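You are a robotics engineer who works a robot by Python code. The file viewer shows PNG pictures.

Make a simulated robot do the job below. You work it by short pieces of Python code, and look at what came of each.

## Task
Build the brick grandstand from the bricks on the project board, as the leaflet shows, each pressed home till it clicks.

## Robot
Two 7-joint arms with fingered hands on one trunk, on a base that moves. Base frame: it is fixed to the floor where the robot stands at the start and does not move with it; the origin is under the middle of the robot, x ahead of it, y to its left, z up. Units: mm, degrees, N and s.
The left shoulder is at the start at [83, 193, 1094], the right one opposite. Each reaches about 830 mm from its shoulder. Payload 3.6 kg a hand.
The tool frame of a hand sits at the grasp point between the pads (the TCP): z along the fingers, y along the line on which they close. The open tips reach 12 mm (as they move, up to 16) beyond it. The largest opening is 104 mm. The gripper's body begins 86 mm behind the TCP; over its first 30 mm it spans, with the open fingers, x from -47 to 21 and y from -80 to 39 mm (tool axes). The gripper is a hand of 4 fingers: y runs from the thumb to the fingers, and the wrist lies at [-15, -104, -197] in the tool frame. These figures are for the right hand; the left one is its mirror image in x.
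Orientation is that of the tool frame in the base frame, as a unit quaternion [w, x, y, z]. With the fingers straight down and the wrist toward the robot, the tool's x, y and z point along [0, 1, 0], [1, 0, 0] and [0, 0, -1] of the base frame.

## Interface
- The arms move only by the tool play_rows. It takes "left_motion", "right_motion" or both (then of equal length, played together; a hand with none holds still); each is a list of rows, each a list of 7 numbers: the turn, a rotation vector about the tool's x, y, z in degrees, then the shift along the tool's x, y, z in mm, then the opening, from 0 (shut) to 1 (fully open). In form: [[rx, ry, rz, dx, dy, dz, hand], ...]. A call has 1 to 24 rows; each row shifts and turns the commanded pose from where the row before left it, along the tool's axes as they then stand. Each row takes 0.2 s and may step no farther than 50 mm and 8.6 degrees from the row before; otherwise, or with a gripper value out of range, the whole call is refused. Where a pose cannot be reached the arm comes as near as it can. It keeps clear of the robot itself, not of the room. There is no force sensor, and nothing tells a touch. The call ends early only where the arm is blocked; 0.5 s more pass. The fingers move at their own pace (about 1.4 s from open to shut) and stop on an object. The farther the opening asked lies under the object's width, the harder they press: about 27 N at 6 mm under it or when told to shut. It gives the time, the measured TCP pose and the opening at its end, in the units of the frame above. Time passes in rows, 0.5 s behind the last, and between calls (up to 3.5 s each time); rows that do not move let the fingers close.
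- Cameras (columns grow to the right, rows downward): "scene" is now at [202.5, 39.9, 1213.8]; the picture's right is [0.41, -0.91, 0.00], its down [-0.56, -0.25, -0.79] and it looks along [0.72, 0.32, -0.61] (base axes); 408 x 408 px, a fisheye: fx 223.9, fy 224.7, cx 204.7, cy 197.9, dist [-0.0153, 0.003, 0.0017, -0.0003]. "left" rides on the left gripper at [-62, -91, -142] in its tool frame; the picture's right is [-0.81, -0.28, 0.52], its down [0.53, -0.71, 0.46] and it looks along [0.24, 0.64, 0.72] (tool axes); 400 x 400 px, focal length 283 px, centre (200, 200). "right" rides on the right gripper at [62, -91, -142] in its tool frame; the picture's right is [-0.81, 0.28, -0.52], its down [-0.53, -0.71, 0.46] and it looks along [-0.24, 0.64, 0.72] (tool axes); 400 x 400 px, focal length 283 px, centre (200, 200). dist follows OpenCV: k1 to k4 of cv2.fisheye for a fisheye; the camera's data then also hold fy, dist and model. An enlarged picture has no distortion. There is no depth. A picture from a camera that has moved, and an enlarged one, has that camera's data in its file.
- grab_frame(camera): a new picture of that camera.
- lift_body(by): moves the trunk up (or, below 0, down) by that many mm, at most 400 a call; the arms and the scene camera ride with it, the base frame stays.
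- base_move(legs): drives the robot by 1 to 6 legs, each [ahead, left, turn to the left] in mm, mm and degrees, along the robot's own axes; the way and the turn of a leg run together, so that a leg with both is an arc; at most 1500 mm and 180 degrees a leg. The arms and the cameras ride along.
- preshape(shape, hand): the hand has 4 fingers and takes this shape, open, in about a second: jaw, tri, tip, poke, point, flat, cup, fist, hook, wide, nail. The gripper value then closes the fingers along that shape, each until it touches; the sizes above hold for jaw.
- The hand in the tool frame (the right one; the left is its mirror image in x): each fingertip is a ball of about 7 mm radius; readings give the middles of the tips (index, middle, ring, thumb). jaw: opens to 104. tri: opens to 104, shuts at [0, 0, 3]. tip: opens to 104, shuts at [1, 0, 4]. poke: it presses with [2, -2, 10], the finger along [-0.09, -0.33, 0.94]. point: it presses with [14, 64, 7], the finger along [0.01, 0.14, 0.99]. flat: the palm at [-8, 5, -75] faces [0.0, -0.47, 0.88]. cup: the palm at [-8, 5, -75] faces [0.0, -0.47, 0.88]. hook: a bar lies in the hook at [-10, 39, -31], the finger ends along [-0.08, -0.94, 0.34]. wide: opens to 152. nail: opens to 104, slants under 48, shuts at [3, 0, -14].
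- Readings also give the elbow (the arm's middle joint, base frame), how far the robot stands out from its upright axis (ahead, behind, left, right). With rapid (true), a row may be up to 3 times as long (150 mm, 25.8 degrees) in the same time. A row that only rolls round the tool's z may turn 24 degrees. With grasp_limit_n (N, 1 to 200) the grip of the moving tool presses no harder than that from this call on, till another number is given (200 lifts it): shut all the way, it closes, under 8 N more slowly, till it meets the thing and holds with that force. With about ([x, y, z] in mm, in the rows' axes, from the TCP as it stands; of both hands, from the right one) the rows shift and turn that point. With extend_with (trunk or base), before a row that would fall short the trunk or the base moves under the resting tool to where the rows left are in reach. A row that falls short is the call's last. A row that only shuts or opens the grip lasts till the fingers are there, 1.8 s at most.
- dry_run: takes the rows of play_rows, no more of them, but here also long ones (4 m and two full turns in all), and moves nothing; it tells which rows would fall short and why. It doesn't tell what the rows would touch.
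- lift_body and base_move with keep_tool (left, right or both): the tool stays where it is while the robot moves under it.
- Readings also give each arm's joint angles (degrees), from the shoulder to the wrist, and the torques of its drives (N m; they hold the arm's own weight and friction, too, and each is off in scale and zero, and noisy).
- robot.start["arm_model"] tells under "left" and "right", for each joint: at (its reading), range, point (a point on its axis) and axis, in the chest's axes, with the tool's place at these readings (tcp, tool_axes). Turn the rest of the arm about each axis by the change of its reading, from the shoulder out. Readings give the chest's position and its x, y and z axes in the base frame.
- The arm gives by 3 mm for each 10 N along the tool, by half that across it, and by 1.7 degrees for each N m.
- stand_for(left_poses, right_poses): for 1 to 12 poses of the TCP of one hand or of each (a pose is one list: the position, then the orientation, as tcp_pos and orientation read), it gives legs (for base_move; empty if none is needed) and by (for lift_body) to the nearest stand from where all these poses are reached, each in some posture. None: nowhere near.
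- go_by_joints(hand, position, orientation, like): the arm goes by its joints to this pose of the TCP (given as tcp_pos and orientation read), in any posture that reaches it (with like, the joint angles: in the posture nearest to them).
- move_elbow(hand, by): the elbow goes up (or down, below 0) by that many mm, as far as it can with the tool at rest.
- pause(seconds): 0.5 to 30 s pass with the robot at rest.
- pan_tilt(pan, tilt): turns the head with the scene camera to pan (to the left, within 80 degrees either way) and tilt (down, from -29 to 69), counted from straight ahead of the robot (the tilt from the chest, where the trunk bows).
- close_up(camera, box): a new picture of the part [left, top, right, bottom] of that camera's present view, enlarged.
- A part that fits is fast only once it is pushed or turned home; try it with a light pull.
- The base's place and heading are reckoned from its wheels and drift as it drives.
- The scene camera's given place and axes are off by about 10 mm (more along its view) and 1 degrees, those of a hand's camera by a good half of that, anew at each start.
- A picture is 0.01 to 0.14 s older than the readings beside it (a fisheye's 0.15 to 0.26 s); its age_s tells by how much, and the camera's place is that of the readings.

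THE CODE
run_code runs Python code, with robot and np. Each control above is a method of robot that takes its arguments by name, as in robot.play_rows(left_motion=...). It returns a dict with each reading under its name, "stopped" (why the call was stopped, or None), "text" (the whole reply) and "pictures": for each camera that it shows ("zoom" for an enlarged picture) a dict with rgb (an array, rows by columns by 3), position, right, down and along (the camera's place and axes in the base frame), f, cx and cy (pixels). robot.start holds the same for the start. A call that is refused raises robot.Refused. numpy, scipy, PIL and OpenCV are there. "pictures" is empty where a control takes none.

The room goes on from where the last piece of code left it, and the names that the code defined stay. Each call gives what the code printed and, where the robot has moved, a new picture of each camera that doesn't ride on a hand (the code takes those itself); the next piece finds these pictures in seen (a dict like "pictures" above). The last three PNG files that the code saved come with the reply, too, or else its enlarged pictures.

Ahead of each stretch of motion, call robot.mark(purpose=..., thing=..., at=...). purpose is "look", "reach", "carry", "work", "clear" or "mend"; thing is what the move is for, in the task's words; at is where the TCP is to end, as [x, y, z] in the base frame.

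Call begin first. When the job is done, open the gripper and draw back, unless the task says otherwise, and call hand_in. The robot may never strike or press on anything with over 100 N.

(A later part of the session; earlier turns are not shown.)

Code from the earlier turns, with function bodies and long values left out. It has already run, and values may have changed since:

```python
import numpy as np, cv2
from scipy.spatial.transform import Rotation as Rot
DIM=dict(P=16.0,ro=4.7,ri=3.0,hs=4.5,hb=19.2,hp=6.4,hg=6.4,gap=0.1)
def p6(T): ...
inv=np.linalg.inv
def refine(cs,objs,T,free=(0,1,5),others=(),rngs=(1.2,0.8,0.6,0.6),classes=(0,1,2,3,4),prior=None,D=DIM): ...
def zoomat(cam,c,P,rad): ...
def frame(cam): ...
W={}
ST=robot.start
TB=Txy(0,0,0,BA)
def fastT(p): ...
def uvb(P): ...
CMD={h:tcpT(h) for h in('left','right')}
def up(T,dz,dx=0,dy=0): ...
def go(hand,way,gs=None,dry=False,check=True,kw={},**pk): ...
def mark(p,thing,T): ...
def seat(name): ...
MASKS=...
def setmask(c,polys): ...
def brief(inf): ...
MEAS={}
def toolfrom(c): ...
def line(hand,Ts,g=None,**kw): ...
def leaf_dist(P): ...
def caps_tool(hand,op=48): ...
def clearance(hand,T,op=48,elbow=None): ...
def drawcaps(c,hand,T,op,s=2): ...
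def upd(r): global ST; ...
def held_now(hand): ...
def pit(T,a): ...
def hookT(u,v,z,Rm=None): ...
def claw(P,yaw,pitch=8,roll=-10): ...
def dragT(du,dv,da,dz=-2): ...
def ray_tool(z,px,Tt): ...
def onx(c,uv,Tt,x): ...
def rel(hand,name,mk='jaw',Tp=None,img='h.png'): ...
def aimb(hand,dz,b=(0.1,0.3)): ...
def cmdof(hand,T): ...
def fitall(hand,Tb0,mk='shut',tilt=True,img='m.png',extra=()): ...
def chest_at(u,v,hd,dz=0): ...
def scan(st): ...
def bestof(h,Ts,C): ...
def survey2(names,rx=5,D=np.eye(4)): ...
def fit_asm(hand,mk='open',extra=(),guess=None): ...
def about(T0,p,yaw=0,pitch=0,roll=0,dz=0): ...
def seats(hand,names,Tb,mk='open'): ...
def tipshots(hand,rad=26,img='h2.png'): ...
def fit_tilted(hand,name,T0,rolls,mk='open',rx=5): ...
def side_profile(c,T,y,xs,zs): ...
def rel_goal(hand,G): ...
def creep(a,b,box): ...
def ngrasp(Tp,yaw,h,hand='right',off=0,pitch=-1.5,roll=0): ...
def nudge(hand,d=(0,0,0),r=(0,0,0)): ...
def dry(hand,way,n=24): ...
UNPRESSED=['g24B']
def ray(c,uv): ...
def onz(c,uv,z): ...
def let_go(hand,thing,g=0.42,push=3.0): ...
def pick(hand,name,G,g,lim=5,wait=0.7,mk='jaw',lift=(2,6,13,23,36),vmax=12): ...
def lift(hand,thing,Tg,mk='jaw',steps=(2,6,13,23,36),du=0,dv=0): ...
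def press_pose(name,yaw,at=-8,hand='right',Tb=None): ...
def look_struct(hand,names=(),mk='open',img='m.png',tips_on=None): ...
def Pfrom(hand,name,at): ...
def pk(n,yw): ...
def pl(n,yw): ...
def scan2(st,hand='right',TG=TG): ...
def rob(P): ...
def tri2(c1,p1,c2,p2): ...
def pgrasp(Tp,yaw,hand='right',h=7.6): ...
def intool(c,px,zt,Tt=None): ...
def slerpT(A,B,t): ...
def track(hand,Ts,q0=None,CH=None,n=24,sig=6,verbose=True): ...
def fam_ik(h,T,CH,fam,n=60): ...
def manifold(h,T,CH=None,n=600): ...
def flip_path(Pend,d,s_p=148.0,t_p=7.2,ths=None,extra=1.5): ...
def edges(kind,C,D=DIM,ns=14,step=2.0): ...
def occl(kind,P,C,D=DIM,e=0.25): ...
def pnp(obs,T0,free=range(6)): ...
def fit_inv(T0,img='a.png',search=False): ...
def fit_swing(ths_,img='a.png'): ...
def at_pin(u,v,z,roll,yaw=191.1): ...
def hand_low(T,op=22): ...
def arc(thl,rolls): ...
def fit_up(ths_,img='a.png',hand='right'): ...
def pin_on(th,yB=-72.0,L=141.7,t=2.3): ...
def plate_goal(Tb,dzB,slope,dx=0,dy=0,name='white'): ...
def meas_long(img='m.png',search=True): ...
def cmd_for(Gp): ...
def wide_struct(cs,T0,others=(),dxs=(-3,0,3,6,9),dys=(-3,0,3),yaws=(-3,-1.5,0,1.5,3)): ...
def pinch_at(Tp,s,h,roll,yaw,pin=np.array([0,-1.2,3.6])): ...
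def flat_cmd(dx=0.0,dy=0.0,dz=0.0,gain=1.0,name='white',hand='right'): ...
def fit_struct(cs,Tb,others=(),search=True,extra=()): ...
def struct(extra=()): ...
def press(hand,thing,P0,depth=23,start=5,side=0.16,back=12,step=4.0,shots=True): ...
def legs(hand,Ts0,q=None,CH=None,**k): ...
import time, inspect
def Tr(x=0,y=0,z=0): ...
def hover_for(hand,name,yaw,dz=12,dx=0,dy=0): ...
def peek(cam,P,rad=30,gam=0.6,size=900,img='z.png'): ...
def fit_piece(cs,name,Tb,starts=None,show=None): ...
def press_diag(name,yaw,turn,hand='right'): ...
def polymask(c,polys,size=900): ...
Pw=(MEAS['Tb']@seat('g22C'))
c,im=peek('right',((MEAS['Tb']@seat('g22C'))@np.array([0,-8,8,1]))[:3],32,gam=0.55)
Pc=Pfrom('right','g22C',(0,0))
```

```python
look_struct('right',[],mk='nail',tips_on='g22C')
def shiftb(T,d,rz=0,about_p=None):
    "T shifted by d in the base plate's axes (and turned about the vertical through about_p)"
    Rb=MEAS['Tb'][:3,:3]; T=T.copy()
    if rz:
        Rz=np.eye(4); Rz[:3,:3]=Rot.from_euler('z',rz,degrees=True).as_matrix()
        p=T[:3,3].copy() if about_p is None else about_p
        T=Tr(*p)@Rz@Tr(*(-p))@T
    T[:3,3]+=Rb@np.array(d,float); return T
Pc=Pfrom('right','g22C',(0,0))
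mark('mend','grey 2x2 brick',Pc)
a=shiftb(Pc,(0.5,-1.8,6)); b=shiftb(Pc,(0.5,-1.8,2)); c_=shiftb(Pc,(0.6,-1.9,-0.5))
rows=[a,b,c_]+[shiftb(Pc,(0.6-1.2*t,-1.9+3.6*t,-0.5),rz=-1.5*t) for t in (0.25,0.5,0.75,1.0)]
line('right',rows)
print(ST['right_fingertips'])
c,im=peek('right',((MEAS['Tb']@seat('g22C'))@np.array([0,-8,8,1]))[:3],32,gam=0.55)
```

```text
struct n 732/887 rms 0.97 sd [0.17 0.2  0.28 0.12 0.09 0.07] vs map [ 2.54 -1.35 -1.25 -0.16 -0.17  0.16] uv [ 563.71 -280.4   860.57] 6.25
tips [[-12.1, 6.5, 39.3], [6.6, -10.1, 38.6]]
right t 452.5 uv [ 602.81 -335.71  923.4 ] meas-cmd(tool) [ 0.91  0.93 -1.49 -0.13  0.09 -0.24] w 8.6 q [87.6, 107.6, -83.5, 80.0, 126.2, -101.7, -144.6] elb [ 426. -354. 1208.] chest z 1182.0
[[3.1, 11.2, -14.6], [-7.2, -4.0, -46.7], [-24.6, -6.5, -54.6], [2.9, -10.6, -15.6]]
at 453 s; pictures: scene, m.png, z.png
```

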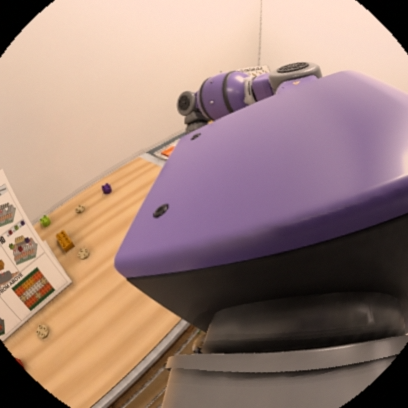

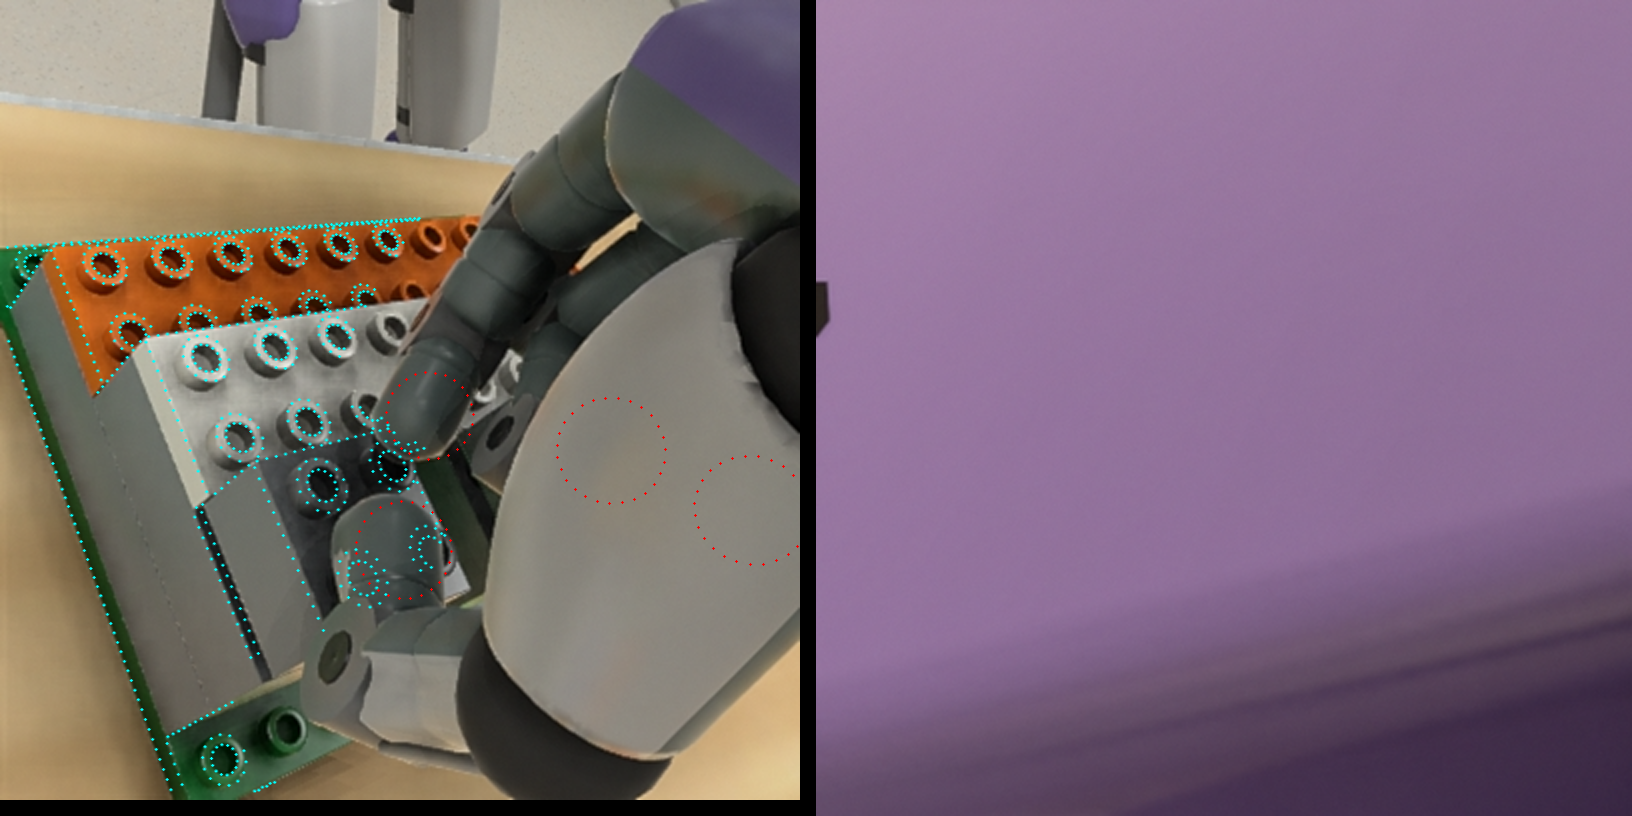

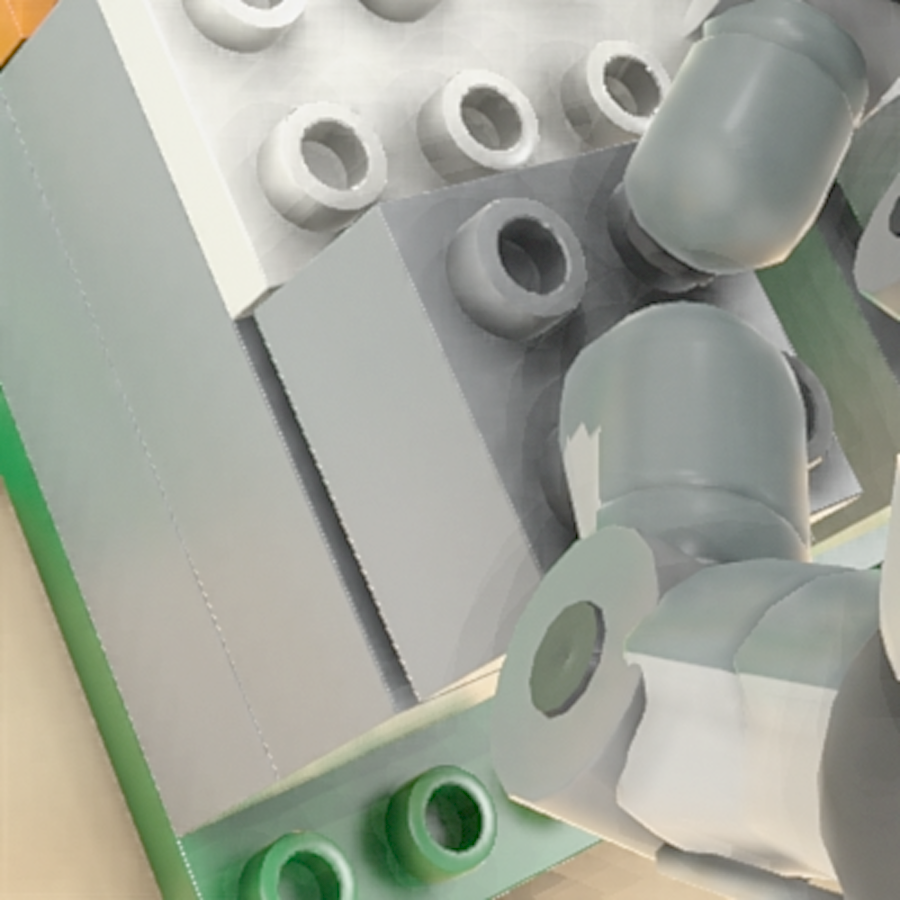

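```python
def press_on(hand,thing,depth,side=0.12,step=4.0):
    "go on down from the present commanded pose"
    C=CMD[hand].copy(); mark('work',thing,up(C,-4))
    n=int(np.ceil(depth/step)); rows=[]
    for i in range(1,n+1):
        d=depth*i/n; T=up(C,-d); T[:3,3]-=C[:3,1]*side*d; rows.append(T)
    line(hand,rows)
    return C
Cs=press_on('right','grey 2x2 brick',17)
print(ST['right_fingertips'],ST['stopped'])
c,im=peek('right',((MEAS['Tb']@seat('g22C'))@np.array([0,-8,8,1]))[:3],32,gam=0.55)
```

```text
right t 454.0 uv [ 602.24 -336.15  918.2 ] meas-cmd(tool) [  1.61   3.53 -13.28   0.03   0.05   0.07] w 11.9 q [87.3, 107.0, -84.2, 79.0, 126.4, -101.1, -145.3] elb [ 430. -354. 1205.] chest z 1181.8
[[2.6, 11.3, -14.6], [-7.2, -4.0, -46.7], [-24.6, -6.5, -54.6], [2.9, -10.4, -17.5]] None
at 454 s; pictures: scene, z.png
```

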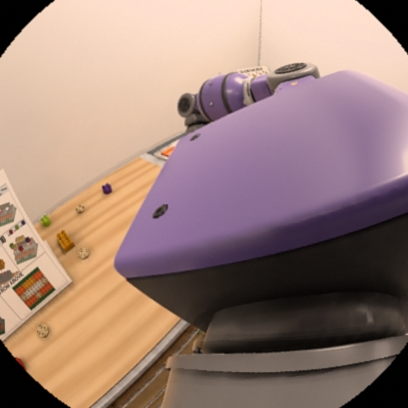

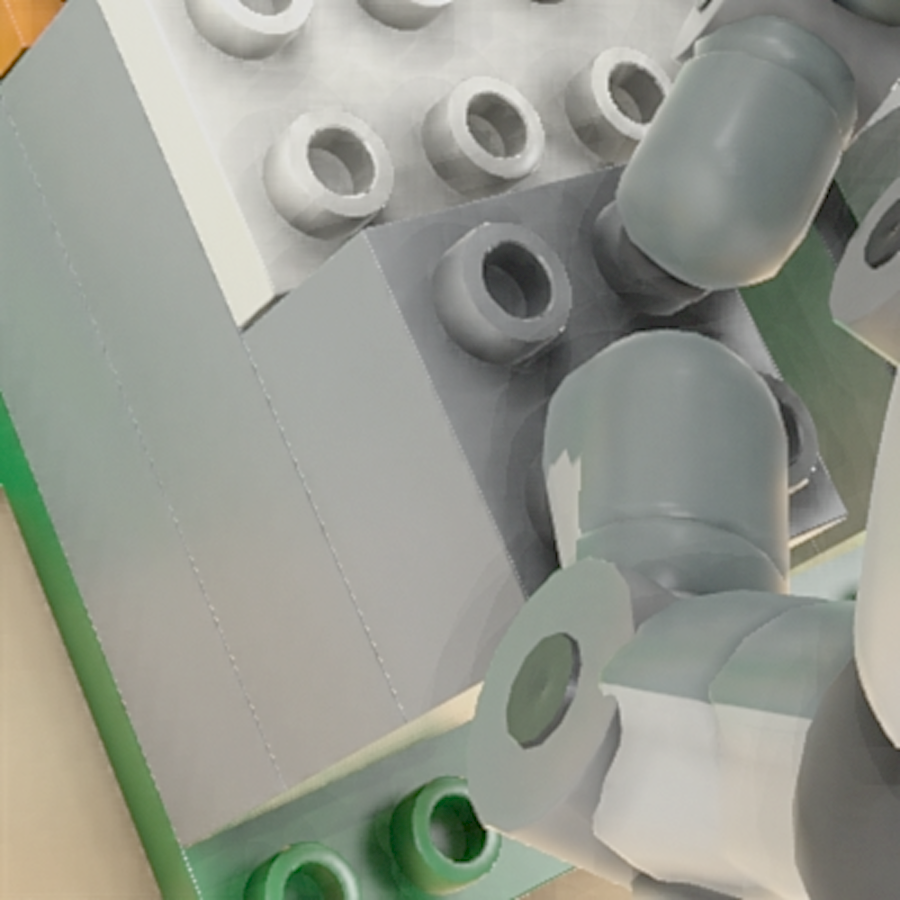

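```python
UNPRESSED.remove('g22C')
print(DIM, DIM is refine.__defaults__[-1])
c0=frame('right')
Tb=MEAS['Tb']
views=[]
for P,rad in (((32,-72,52),32),((0,-56,52),32),((-32,-56,30),32)):
    z=zoomat('right',c0,(Tb@np.array([*P,1.]))[:3],rad); views.append(setmask(z,MASKS['nail']))
views[0]=polymask(views[0],[[(535,440),(560,370),(640,320),(730,325),(790,400),(795,590),(900,580),(900,900),(620,900),(460,820),(460,690),(550,550)],[(605,190),(690,20),(900,0),(900,560),(830,330),(780,295),(680,305),(615,250)]]); views[0]['mask']=views[0]['mask'].astype(bool)
objs=struct() if struct.__code__.co_argcount==0 else None
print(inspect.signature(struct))
```

```text
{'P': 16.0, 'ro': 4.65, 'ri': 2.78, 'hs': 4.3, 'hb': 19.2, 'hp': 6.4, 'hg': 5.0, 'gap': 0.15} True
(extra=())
at 454 s; pictures: 1830_zoom.png, 1831_zoom.png, 1832_zoom.png
```

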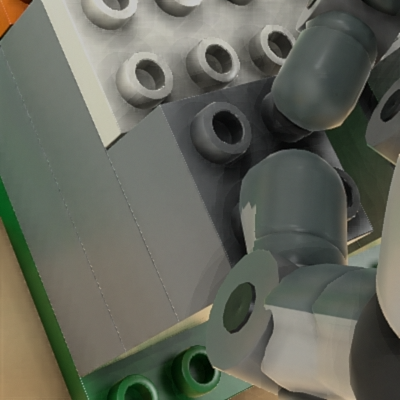

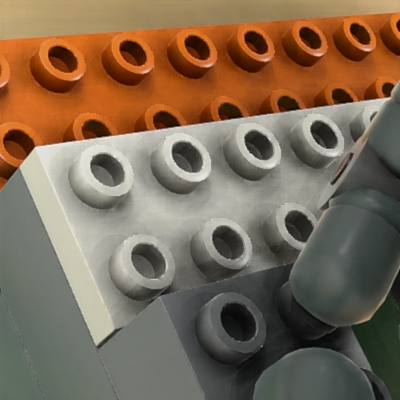

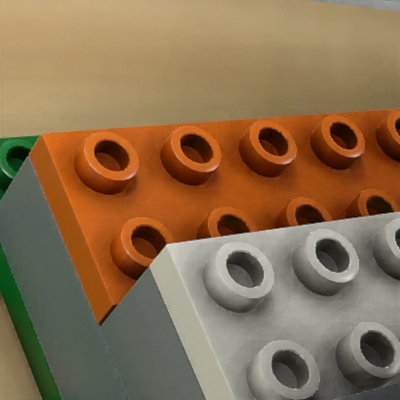

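```python
ob=struct()
T0,i0=refine(views,ob,Tb,free=(0,1,2,3,4,5),rngs=(2.5,1.5,1.2,0.8,0.6,0.6)); print(brief(i0),np.round(p6(inv(Tb)@T0),2))
def tryD(**k):
    D=dict(DIM); D.update(k)
    T,i=refine(views,ob,T0,free=(0,1,2,3,4,5),rngs=(0.8,0.6,0.6),D=D)
    print(k,'n',i['n'],i['tot'],'rms %.3f'%i['rms'],np.round(p6(inv(T0)@T),2))
for hs in (3.2,3.5,3.8,4.1,4.4): tryD(hs=hs)
for g in (0.0,0.1,0.2,0.3): tryD(hs=3.7,gap=g)
for ro in (4.5,4.65,4.8): tryD(hs=3.7,ro=ro)
for ri in (2.7,2.85,3.0): tryD(hs=3.7,ri=ri)
```

```text
n 1161/1246 rms 0.89 sd [0.11 0.14 0.15 0.07 0.06 0.05] [ 0.66  0.34 -0.57  0.02  0.23 -0.09]
{'hs': 3.2} n 856 1275 rms 1.420 [-0.32  0.   -0.82 -0.56 -0.09  0.22]
{'hs': 3.5} n 1168 1246 rms 1.320 [ 0.05  0.12  0.68  0.02 -0.03 -0.02]
{'hs': 3.8} n 1189 1251 rms 1.130 [-0.01  0.15  0.35  0.01 -0.03  0.02]
{'hs': 4.1} n 1175 1242 rms 0.990 [ 0.    0.08  0.13  0.01 -0.03  0.01]
{'hs': 4.4} n 1164 1248 rms 0.890 [-0.02 -0.01 -0.08 -0.    0.    0.01]
{'hs': 3.7, 'gap': 0.0} n 1154 1244 rms 1.370 [-0.06  0.34  0.31  0.05 -0.06  0.02]
{'hs': 3.7, 'gap': 0.1} n 1172 1243 rms 1.230 [-0.02  0.23  0.4   0.03 -0.06  0.02]
{'hs': 3.7, 'gap': 0.2} n 1192 1254 rms 1.120 [ 0.07  0.02  0.57  0.   -0.04 -0.  ]
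{'hs': 3.7, 'gap': 0.3} n 1202 1258 rms 1.030 [ 0.17 -0.18  0.73 -0.02 -0.04 -0.04]
{'hs': 3.7, 'ro': 4.5} n 1173 1244 rms 1.190 [ 0.08  0.1   0.51  0.02 -0.09  0.01]
{'hs': 3.7, 'ro': 4.65} n 1181 1247 rms 1.170 [ 0.02  0.13  0.47  0.02 -0.05  0.01]
{'hs': 3.7, 'ro': 4.8} n 1181 1246 rms 1.320 [ 0.01  0.19  0.42  0.02 -0.03  0.  ]
{'hs': 3.7, 'ri': 2.7} n 1179 1254 rms 1.320 [ 0.01  0.15  0.44  0.01 -0.03  0.03]
{'hs': 3.7, 'ri': 2.85} n 1171 1244 rms 1.070 [ 0.04  0.12  0.49  0.01 -0.06 -0.  ]
{'hs': 3.7, 'ri': 3.0} n 1181 1247 rms 1.080 [ 0.08  0.15  0.44  0.   -0.08 -0.03]
at 454 s; pictures: none, as the robot has not moved
```

```python
def evalD(**k):
    D=dict(DIM); D.update(k)
    T,i=refine(views,ob,T0,free=(0,1,2,3,4,5),rngs=(0.8,0.6,0.6),D=D)
    return i['rms'],i['n'],i['tot'],np.round(p6(inv(T0)@T),2)
for hs in (3.8,4.1,4.4,4.7):
    print(hs,[ '%.2f/%d'%evalD(hs=hs,gap=g,ri=2.9,ro=4.6)[:2] for g in (0.1,0.2,0.3,0.4,0.5)])
for ro in (4.5,4.6,4.7,4.8):
    print('ro',ro,[ '%.2f/%d'%evalD(hs=4.2,gap=0.25,ri=ri,ro=ro)[:2] for ri in (2.8,2.9,3.0,3.1)])
```

```text
3.8 ['1.05/1179', '0.93/1199', '0.83/1207', '0.79/1207', '0.83/1207']
4.1 ['0.89/1163', '0.83/1199', '0.75/1208', '0.75/1206', '0.85/1206']
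4.4 ['0.77/1162', '0.72/1176', '0.73/1184', '0.89/1210', '0.99/1207']
4.7 ['0.85/1160', '0.83/1173', '0.86/1175', '0.95/1171', '1.00/1150']
ro 4.5 ['0.97/1204', '0.87/1201', '0.93/1202', '1.12/1199']
ro 4.6 ['0.87/1196', '0.79/1207', '0.86/1206', '1.06/1202']
ro 4.7 ['0.90/1198', '0.80/1203', '0.87/1203', '1.08/1202']
ro 4.8 ['1.04/1199', '0.95/1198', '1.01/1201', '1.19/1197']
at 454 s; pictures: none, as the robot has not moved
```

```python
from scipy.optimize import minimize
best=None
for hs in (4.1,4.25,4.4):
  for g in (0.22,0.28,0.34):
    for ri in (2.87,2.93):
        r=evalD(hs=hs,gap=g,ri=ri,ro=4.65)
        s=(r[0]**2*r[1]+2.5**2*(r[2]-r[1]))/r[2]
        if best is None or s<best[0]: best=(s,hs,g,ri,r)
print(best)
DIM.update(hs=best[1],gap=best[2],ri=best[3])
T0,i0=refine(views,struct(),T0,free=(0,1,2,3,4,5)); print(brief(i0))
T=fit_piece([views[0]],'g22C',T0,starts=[(0,0,0),(0,0.5,-1),(0,-0.5,1)])
```

```text
(0.7688438095238095, 4.1, 0.34, 2.93, (0.73, 1208, 1260, array([ 0.11, -0.18,  0.38, -0.02, -0.06, -0.01])))
n 1208/1260 rms 0.73 sd [0.1  0.13 0.14 0.06 0.05 0.04]
g22C start (0, 0, 0) err(piece axes) [ 0.21 -0.22  0.18 -0.29 -0.16 -0.42] n 98/105 rms 0.87 sd [0.29 0.84 0.8  0.7  0.83 0.65]
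at 454 s; pictures: none, as the robot has not moved
```

```python
MEAS['Tb']=MEAS['Tb']
Pb=shiftb(Pc,(0,64,0))
mark('reach','grey 2x2 brick',up(Pb,12))
go('right',[up(Cs,0),up(Pc,18),up(Pb,18),up(Pb,13)],vmax=24,rad=10)
look_struct('right',[],mk='nail',tips_on='g22B')
def see22(name,hand='right',mk='nail',rad=32,show='z2.png',caps=False):
    Tb=MEAS['Tb']
    c,im=peek(hand,((Tb@seat(name))@np.array([0,0,10,1]))[:3],rad,gam=0.55)
    cm=setmask(c,MASKS[mk])
    Tt=toolfrom(c) if False else None
    return c,cm
c,cm=see22('g22B')
T=fit_piece([cm],'g22B',MEAS['Tb'],starts=[(dx,dy,4) for dx in (0,1) for dy in (-1.5,0,1.5)],show='z2.png')
```

```text
7 rows: every row is in reach
right t 455.8 uv [ 597.23 -273.18  934.3 ] meas-cmd(tool) [ 0.09  0.74  0.94 -0.32 -0.08 -0.15] w 10.7 q [87.4, 109.7, -79.5, 94.5, 128.0, -97.8, -133.3] elb [ 418. -354. 1218.] chest z 1181.2
struct n 1556/1823 rms 0.88 sd [0.07 0.09 0.12 0.06 0.06 0.04] vs map [ 4.15 -1.57 -2.58 -0.18  0.04  0.13] uv [ 565.33 -280.45  859.24] 6.22
tips [[-9.5, 7.9, 43.8], [9.3, -8.9, 45.2]]
g22B start (0, 1.5, 4) err(piece axes) [ 0.25 -0.41  4.29 -3.77 -1.35 -0.28] n 149/208 rms 0.88 sd [0.3  0.63 0.7  0.55 0.65 0.42]
at 456 s; pictures: scene, m.png, z.png, z2.png
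```

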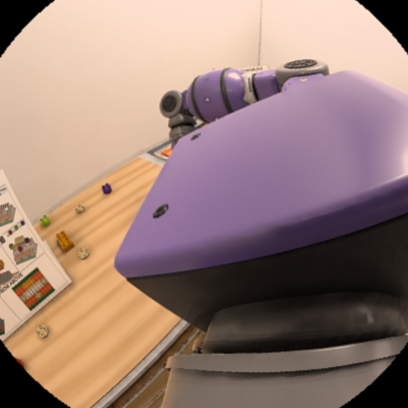

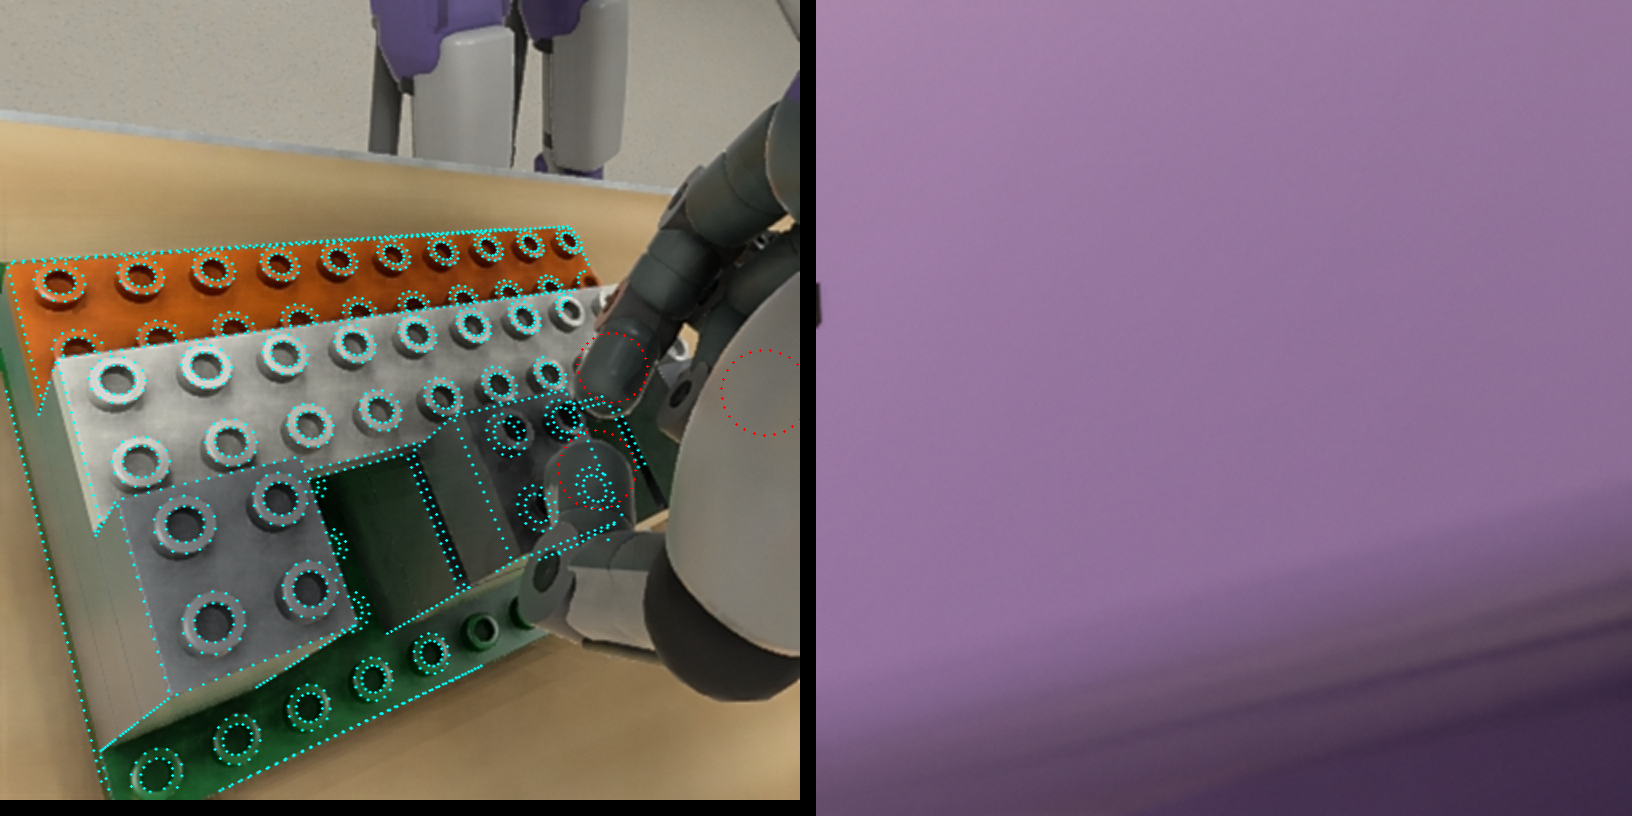

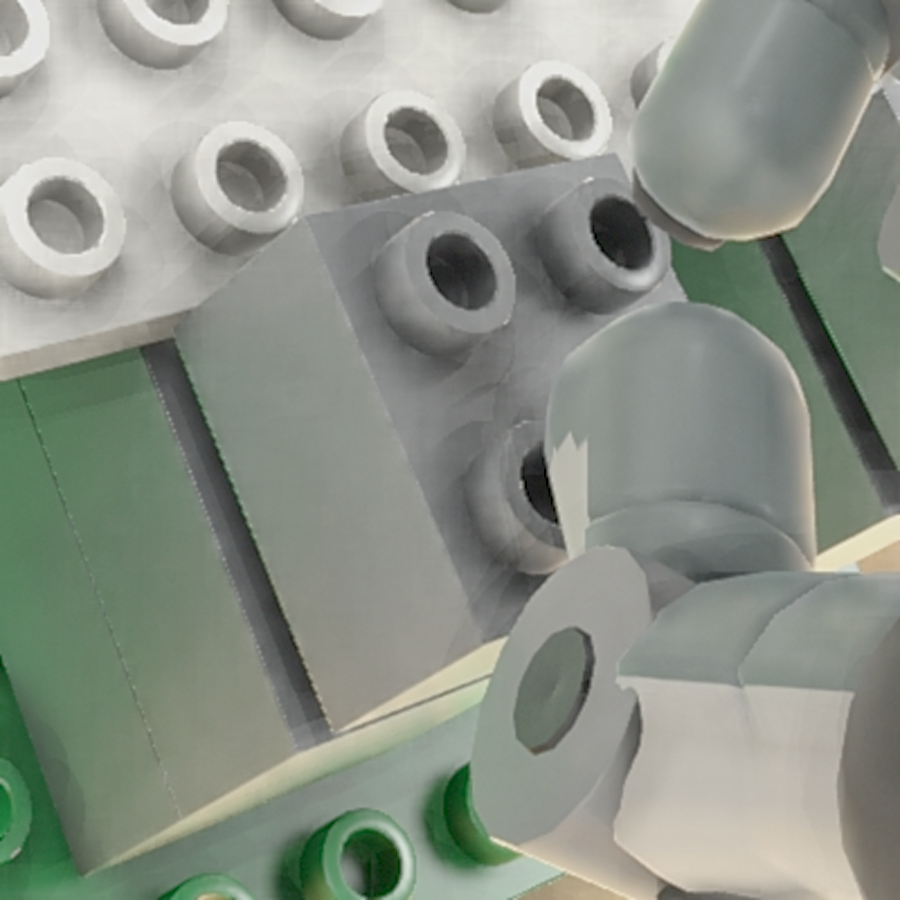

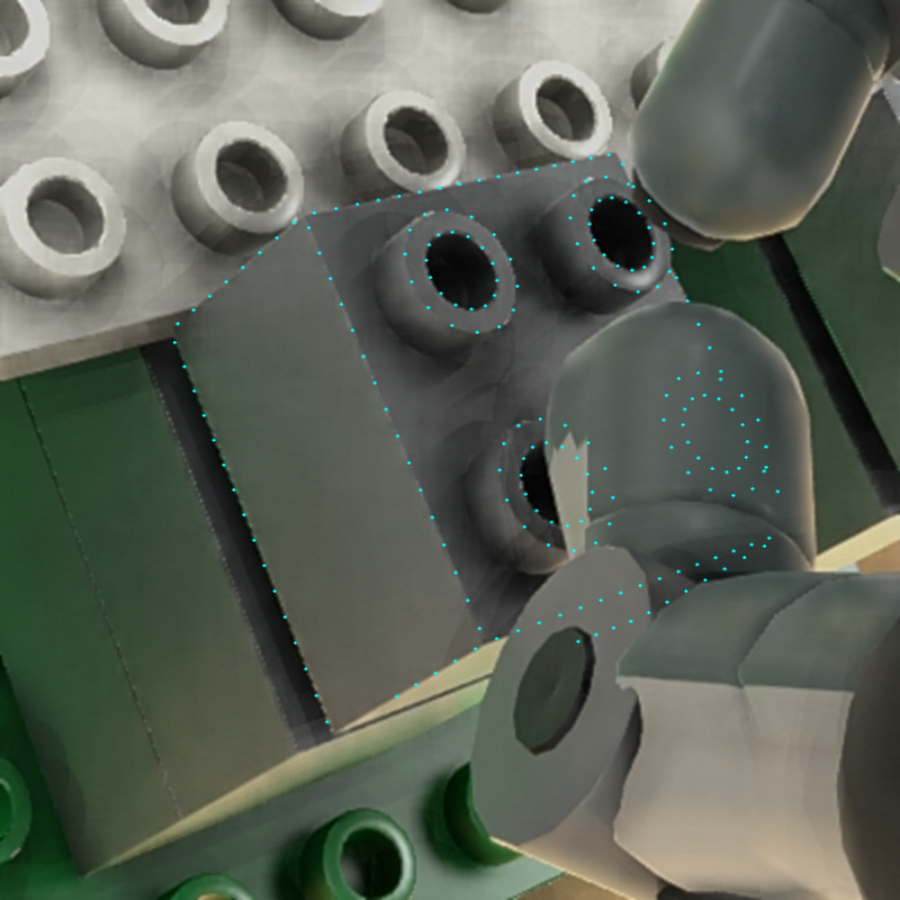

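```python
def seat_press(hand,thing,P,drag,depth=17,side=0.12,rest=-0.5,rz=0):
    "rest the tips on the piece, ease it along drag (plate axes), then press"
    d=np.array([drag[0],drag[1],0.]); mark('work',thing,P)
    rows=[shiftb(P,-0.5*d+(0,0,6.5)),shiftb(P,-0.5*d+(0,0,3)),shiftb(P,-0.5*d+(0,0,rest+0.8))]
    rows+=[shiftb(P,(t-0.5)*d+(0,0,rest+0.8-1.3*t),rz=rz*t) for t in (0.33,0.66,1.0)]
    C=rows[-1]; n=int(np.ceil(depth/4.))
    for i in range(1,n+1):
        e=depth*i/n; T=up(C,-e); T[:3,3]-=C[:3,1]*side*e; rows.append(T)
    line(hand,rows); return C
Pb=Pfrom('right','g22B',(0,0))
Cs=seat_press('right','grey 2x2 brick',Pb,(0,-2.4),depth=15)
print(ST['right_fingertips'],ST['stopped'])
c,cm=see22('g22B')
```

```text
right t 458.1 uv [ 597.42 -273.56  916.7 ] meas-cmd(tool) [ -0.2    3.14 -10.68  -0.41  -0.15   0.11] w 13.5 q [86.5, 108.3, -81.9, 93.2, 127.9, -95.3, -135.2] elb [ 425. -354. 1214.] chest z 1181.6
[[3.8, 11.0, -15.9], [-8.0, -4.3, -49.2], [-25.2, -6.5, -57.5], [2.6, -12.7, -18.1]] None
at 458 s; pictures: scene, z.png
```

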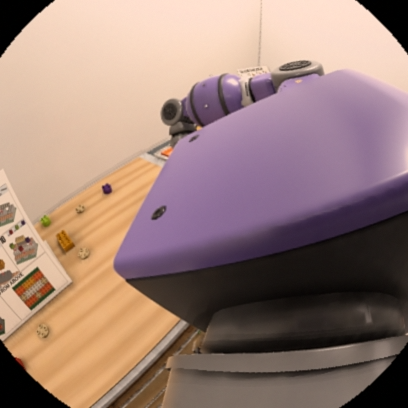

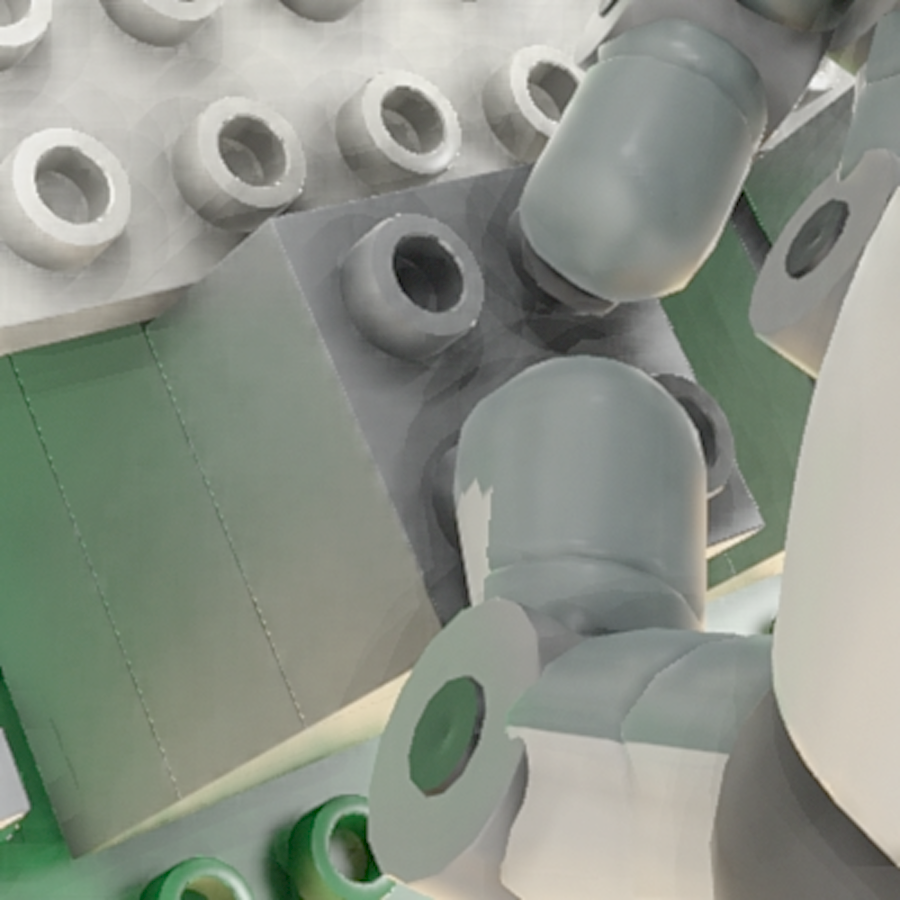

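```python
UNPRESSED.remove('g22B')
Pa=shiftb(Pb,(0,64,0))
mark('reach','grey 2x2 brick',up(Pa,12))
go('right',[up(Cs,0),up(Pb,18),up(Pa,18),up(Pa,13)],vmax=24,rad=10)
look_struct('right',[],mk='nail',tips_on='g22A')
c,cm=see22('g22A')
T=fit_piece([cm],'g22A',MEAS['Tb'],starts=[(dx,dy,3.5) for dx in (0,1) for dy in (-1.5,0,1.5)])
```

```text
7 rows: every row is in reach
right t 459.8 uv [ 589.31 -209.44  935.4 ] meas-cmd(tool) [ 1.    1.36 -0.58 -0.16 -0.11  0.01] w 10.2 q [88.8, 108.7, -78.0, 106.2, 128.9, -92.2, -121.7] elb [ 423. -355. 1216.] chest z 1181.7
struct n 1581/1859 rms 1.00 sd [0.07 0.1  0.15 0.1  0.08 0.06] vs map [ 1.37 -0.97 -2.01  0.08 -0.05  0.08] uv [ 562.5  -280.15  859.82] 6.17
tips [[-8.4, 9.3, 45.3], [9.6, -6.9, 44.9]]
g22A start (0, 0, 3.5) err(piece axes) [ 0.47 -0.44  4.23  1.45 -2.19 -0.24] n 157/211 rms 0.90 sd [0.38 0.66 0.78 0.56 0.73 0.4 ]
at 460 s; pictures: scene, m.png, z.png
```

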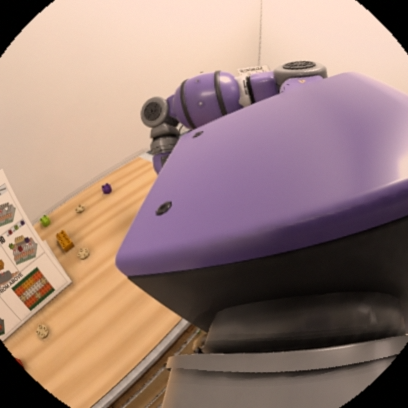

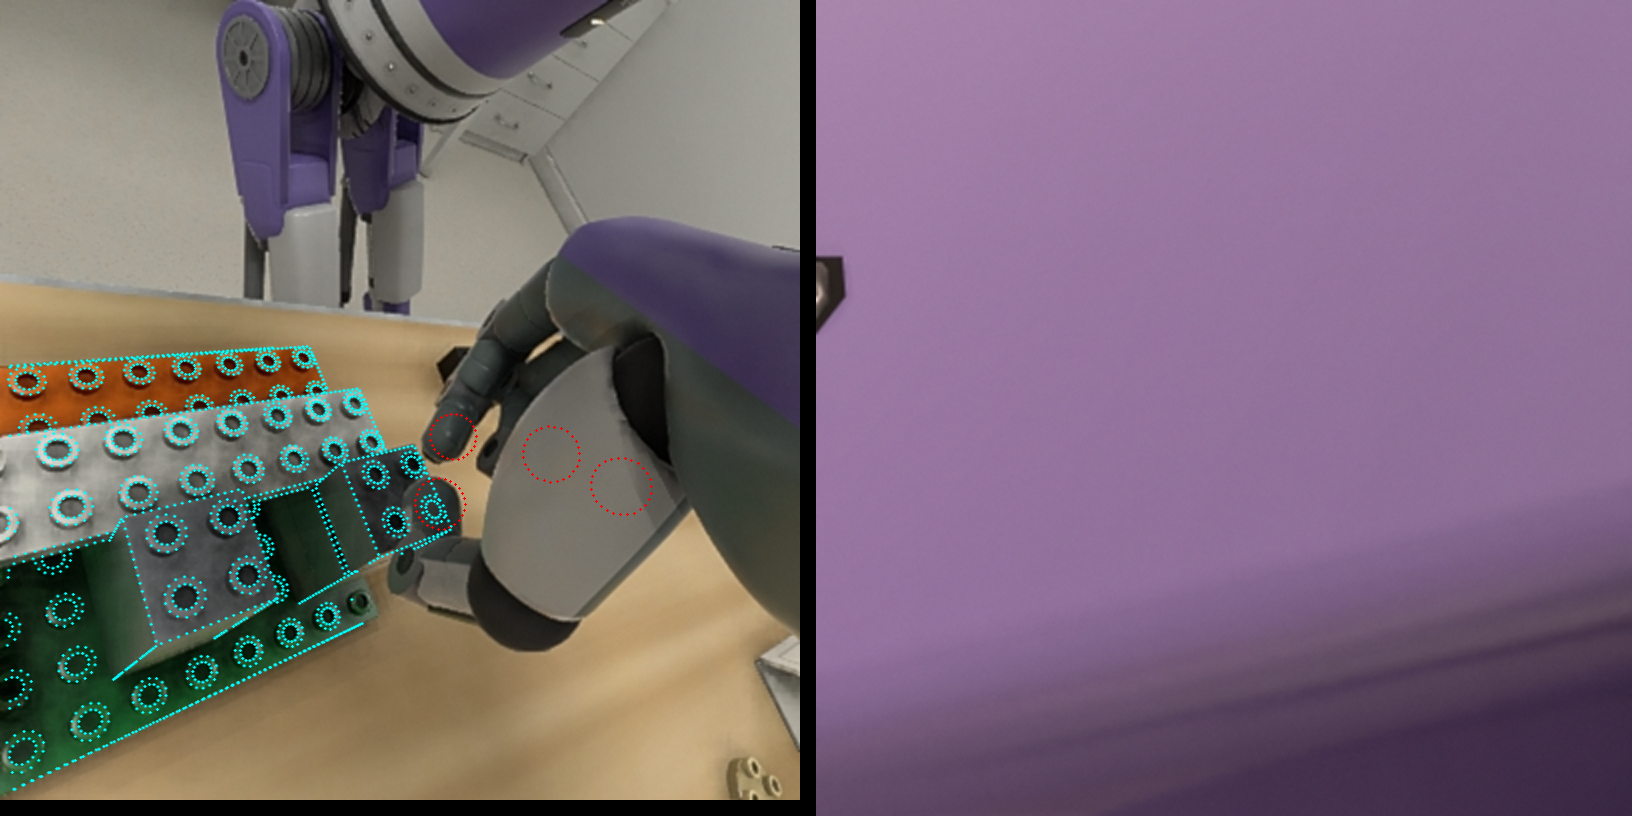

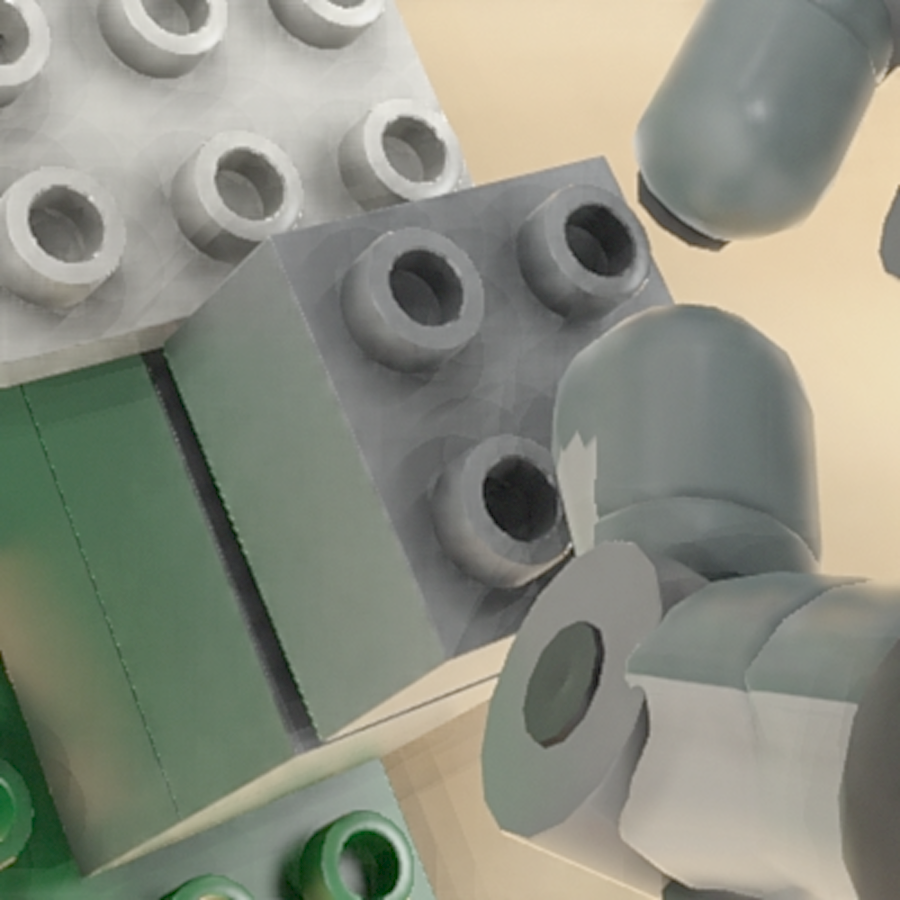

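```python
Pa=Pfrom('right','g22A',(0,0))
Cs=seat_press('right','grey 2x2 brick',Pa,(1.0,2.2),depth=15)
print(ST['right_fingertips'],ST['stopped'])
c,cm=see22('g22A')
```

```text
right t 462.3 uv [ 589.15 -210.55  917.1 ] meas-cmd(tool) [  1.83   3.   -12.08  -0.41  -0.15   0.17] w 13.5 q [87.5, 107.6, -80.3, 104.9, 128.3, -89.6, -123.8] elb [ 432. -354. 1209.] chest z 1180.8
[[3.8, 11.6, -15.7], [-8.3, -4.0, -48.5], [-25.3, -6.7, -56.6], [3.1, -11.6, -17.8]] None
at 462 s; pictures: scene, z.png
```

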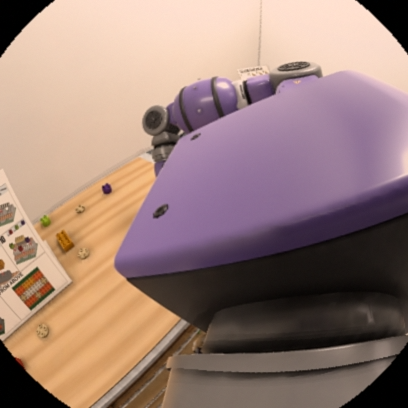

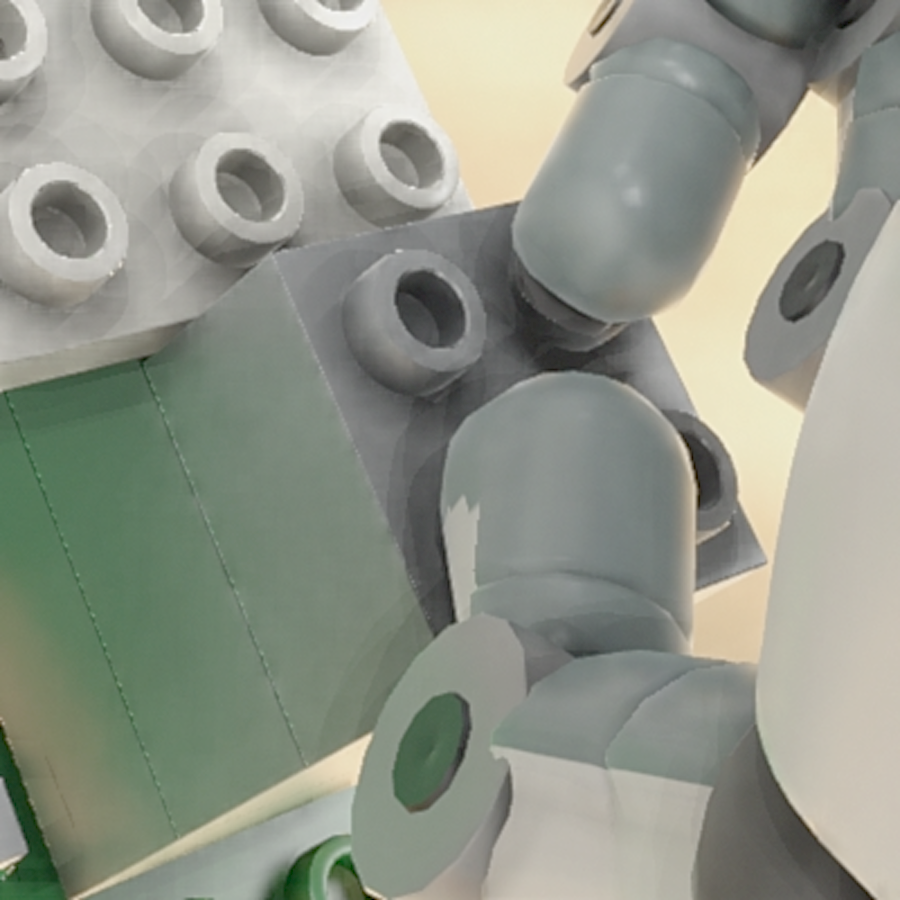

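```python
UNPRESSED.remove('g22A')
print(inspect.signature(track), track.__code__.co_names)
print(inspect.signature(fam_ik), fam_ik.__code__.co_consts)
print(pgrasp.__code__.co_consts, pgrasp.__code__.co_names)
Gp=pgrasp(W['orangeA'],179); Pl=pgrasp(W['base']@seat('orangeA'),186)
Hs=up(Pa,55)
q0=np.array(ST['right_joint angles'],float)
def interp(A,B,n): return [slerpT(A,B,t) for t in np.linspace(0,1,n+1)[1:]]
def walk_q(hand,T,q,u0,u1,n=8):
    for t in np.linspace(0,1,n+1)[1:]:
        s=np.array(u0)*(1-t)+np.array(u1)*t
        r=track(hand,[T],q0=q,CH=chest_at(*s),verbose=False)
        q=r
    return q
r=track('right',[Hs],q0=q0,verbose=False); print(type(r), r)
```

```text
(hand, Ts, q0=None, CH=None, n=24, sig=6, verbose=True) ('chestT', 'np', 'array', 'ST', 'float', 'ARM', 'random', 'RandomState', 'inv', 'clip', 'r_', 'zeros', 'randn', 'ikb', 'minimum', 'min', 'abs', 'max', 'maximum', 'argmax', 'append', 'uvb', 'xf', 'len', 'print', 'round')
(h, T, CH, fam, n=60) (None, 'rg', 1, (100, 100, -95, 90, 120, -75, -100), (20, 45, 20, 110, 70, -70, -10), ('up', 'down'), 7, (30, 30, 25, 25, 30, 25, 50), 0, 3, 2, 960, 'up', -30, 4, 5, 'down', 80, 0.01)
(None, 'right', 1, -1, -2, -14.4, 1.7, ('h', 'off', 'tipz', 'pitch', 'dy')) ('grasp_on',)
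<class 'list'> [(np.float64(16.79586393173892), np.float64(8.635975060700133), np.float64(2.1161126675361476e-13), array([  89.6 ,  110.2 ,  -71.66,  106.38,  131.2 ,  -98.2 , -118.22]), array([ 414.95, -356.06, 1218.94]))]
at 462 s; pictures: none, as the robot has not moved
```

```python
def walk_q(hand,T,q,u0,u1,n=6):
    m=99
    for t in np.linspace(0,1,n+1)[1:]:
        s=np.array(u0)*(1-t)+np.array(u1)*t
        r=track(hand,[T],q0=q,CH=chest_at(*s),verbose=False); q=r[-1][3]; m=min(m,r[-1][0])
    return q,m
cur=(193.5,89,26.6)
qh=r[-1][3]
def summ(r): return 'm %.0f step %.0f err %.1f'%(min(x[0] for x in r),max(x[1] for x in r),max(x[2] for x in r))
for st in ((200,150,42),(200,200,35),(200,200,42),(200,180,38),(195,230,35),(195,260,30),(195,260,40)):
    q,m=walk_q('right',Hs,qh,cur,st); CH=chest_at(*st)
    Gh=up(Gp,25); Gt=Gp.copy(); Gt[2,3]=Pl[2,3]+20
    r1=track('right',interp(Hs,Gt,16)+interp(Gt,Gp,3),q0=q,CH=CH,verbose=False)
    r2=track('right',interp(Gp,Gt,3)+interp(Gt,up(Pl,20),20)+[Pl],q0=r1[-1][3],CH=CH,verbose=False)
    print(st,'walk m %.0f |'%m,summ(r1),'|',summ(r2),'| pick',np.round(r1[-1][3]),'m%.0f'%r1[-1][0],'place',np.round(r2[-1][3]),'m%.0f'%r2[-1][0])
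```

```text
(200, 150, 42) walk m 13 | m 13 step 15 err 0.0 | m 0 step 12 err 22.5 | pick [ 109.   13. -101.   55.  129.  -80. -103.] m35 place [ 116.  131. -101.   97.   91. -115. -172.] m0
(200, 200, 35) walk m 17 | m 19 step 13 err 0.0 | m 0 step 11 err 45.9 | pick [ 112.   12. -108.   62.  133.  -77. -104.] m31 place [ 112.  121. -100.   88.   90. -113. -172.] m0
(200, 200, 42) walk m 15 | m 13 step 14 err 0.0 | m 0 step 13 err 61.0 | pick [106.  25. -95.  72. 121. -79. -96.] m36 place [ 110.  130. -102.   87.   90. -111. -172.] m0
(200, 180, 38) walk m 18 | m 17 step 14 err 0.0 | m 0 step 11 err 36.7 | pick [ 112.   12. -107.   60.  134.  -77. -104.] m30 place [ 114.  126. -101.   92.   90. -114. -172.] m0
(195, 230, 35) walk m 13 | m 18 step 13 err 0.0 | m 0 step 11 err 69.8 | pick [ 109.   19. -100.   71.  125.  -78. -100.] m37 place [ 108.  120. -100.   81.   90. -111. -172.] m0
(195, 260, 30) walk m 11 | m 16 step 13 err 0.0 | m 0 step 12 err 83.8 | pick [ 108.   17. -100.   72.  124.  -80. -101.] m35 place [ 104.  112.  -97.   75.   90. -110. -172.] m0
(195, 260, 40) walk m 7 | m 13 step 13 err 0.0 | m 0 step 11 err 103.2 | pick [ 111.   32. -104.   84.  126.  -73.  -98.] m38 place [ 106.  124. -102.   72.   90. -107. -172.] m0
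at 462 s; pictures: none, as the robot has not moved
```

```python
Pl6=pgrasp(W['base']@seat('orangeA'),6)
def yawT(T): 
    y=TB[:3,:3].T@T[:3,1]; return np.degrees(np.arctan2(y[1],y[0]))
print(yawT(Gp),yawT(Pl6),yawT(Hs))
def interp_yaw(A,B,n,dyaw,bow=0,ex=1.0):
    "A to B with the hand turning by dyaw about the vertical; bow pushes the middle along +u"
    out=[]
    for t in np.linspace(0,1,n+1)[1:]:
        s=t**ex
        Rz=Rot.from_euler('z',dyaw*s,degrees=True).as_matrix()
        Rb=Rot.from_euler('z',dyaw*(s-1),degrees=True).as_matrix()
        a=np.eye(4); a[:3,:3]=Rz@A[:3,:3]; b=np.eye(4); b[:3,:3]=Rb@B[:3,:3]
        T=slerpT(a,b,t); T[:3,3]=A[:3,3]*(1-t)+B[:3,3]*t+TB[:3,0]*bow*np.sin(np.pi*t); out.append(T)
    return out
dy=(yawT(Pl6)-yawT(Gp))%360-360
for st in ((200,150,42),(200,200,35),(200,180,38),(195,230,35),(195,260,30),(195,200,28)):
    q,m=walk_q('right',Hs,qh,cur,st); CH=chest_at(*st)
    Gt=Gp.copy(); Gt[2,3]=Pl[2,3]+20
    r1=track('right',interp(Hs,Gt,16)+interp(Gt,Gp,3),q0=q,CH=CH,verbose=False)
    for ex in (1.0,1.6):
        r2=track('right',interp(Gp,Gt,3)+interp_yaw(Gt,up(Pl6,20),28,dy,bow=30,ex=ex)+[Pl6],q0=r1[-1][3],CH=CH,verbose=False)
        print(st,ex,summ(r1),'|',summ(r2),'| place',np.round(r2[-1][3]),'m%.0f'%r2[-1][0])
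```

```text
178.83146830235827 6.087612487787207 141.08761248778725
(200, 150, 42) 1.0 m 13 step 15 err 0.0 | m 0 step 12 err 105.1 | place [  86.  147. -117.  114.  164.  -17.  -75.] m0
(200, 150, 42) 1.6 m 13 step 15 err 0.0 | m 0 step 12 err 105.1 | place [  86.  147. -117.  114.  164.  -17.  -75.] m0
(200, 200, 35) 1.0 m 19 step 13 err 0.0 | m 0 step 10 err 26.4 | place [  86.  147. -112.  105.  164.  -21.  -73.] m0
(200, 200, 35) 1.6 m 19 step 13 err 0.0 | m 0 step 12 err 26.0 | place [  86.  147. -112.  105.  164.  -21.  -73.] m0
(200, 180, 38) 1.0 m 17 step 14 err 0.0 | m 0 step 12 err 60.1 | place [  86.  147. -114.  109.  164.  -20.  -74.] m0
(200, 180, 38) 1.6 m 17 step 14 err 0.0 | m 0 step 9 err 60.1 | place [  86.  147. -114.  109.  164.  -20.  -74.] m0
(195, 230, 35) 1.0 m 18 step 13 err 0.0 | m 0 step 10 err 7.5 | place [  89.  146. -112.   97.  163.  -27.  -73.] m1
(195, 230, 35) 1.6 m 18 step 13 err 0.0 | m 0 step 9 err 4.7 | place [  89.  146. -112.   97.  163.  -27.  -73.] m1
(195, 260, 30) 1.0 m 16 step 13 err 0.0 | m 5 step 9 err 0.0 | place [  91.  140. -109.   92.  157.  -30.  -68.] m7
(195, 260, 30) 1.6 m 16 step 13 err 0.0 | m 4 step 7 err 0.0 | place [  97.  141. -107.   92.  146.  -33.  -60.] m6
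(195, 200, 28) 1.0 m 16 step 16 err 0.0 | m 4 step 12 err 0.0 | place [  83.  141. -105.  108.  157.  -18.  -64.] m6
(195, 200, 28) 1.6 m 16 step 16 err 0.0 | m 3 step 9 err 0.0 | place [  91.  142. -105.  108.  136.  -22.  -46.] m5
at 462 s; pictures: none, as the robot has not moved
```

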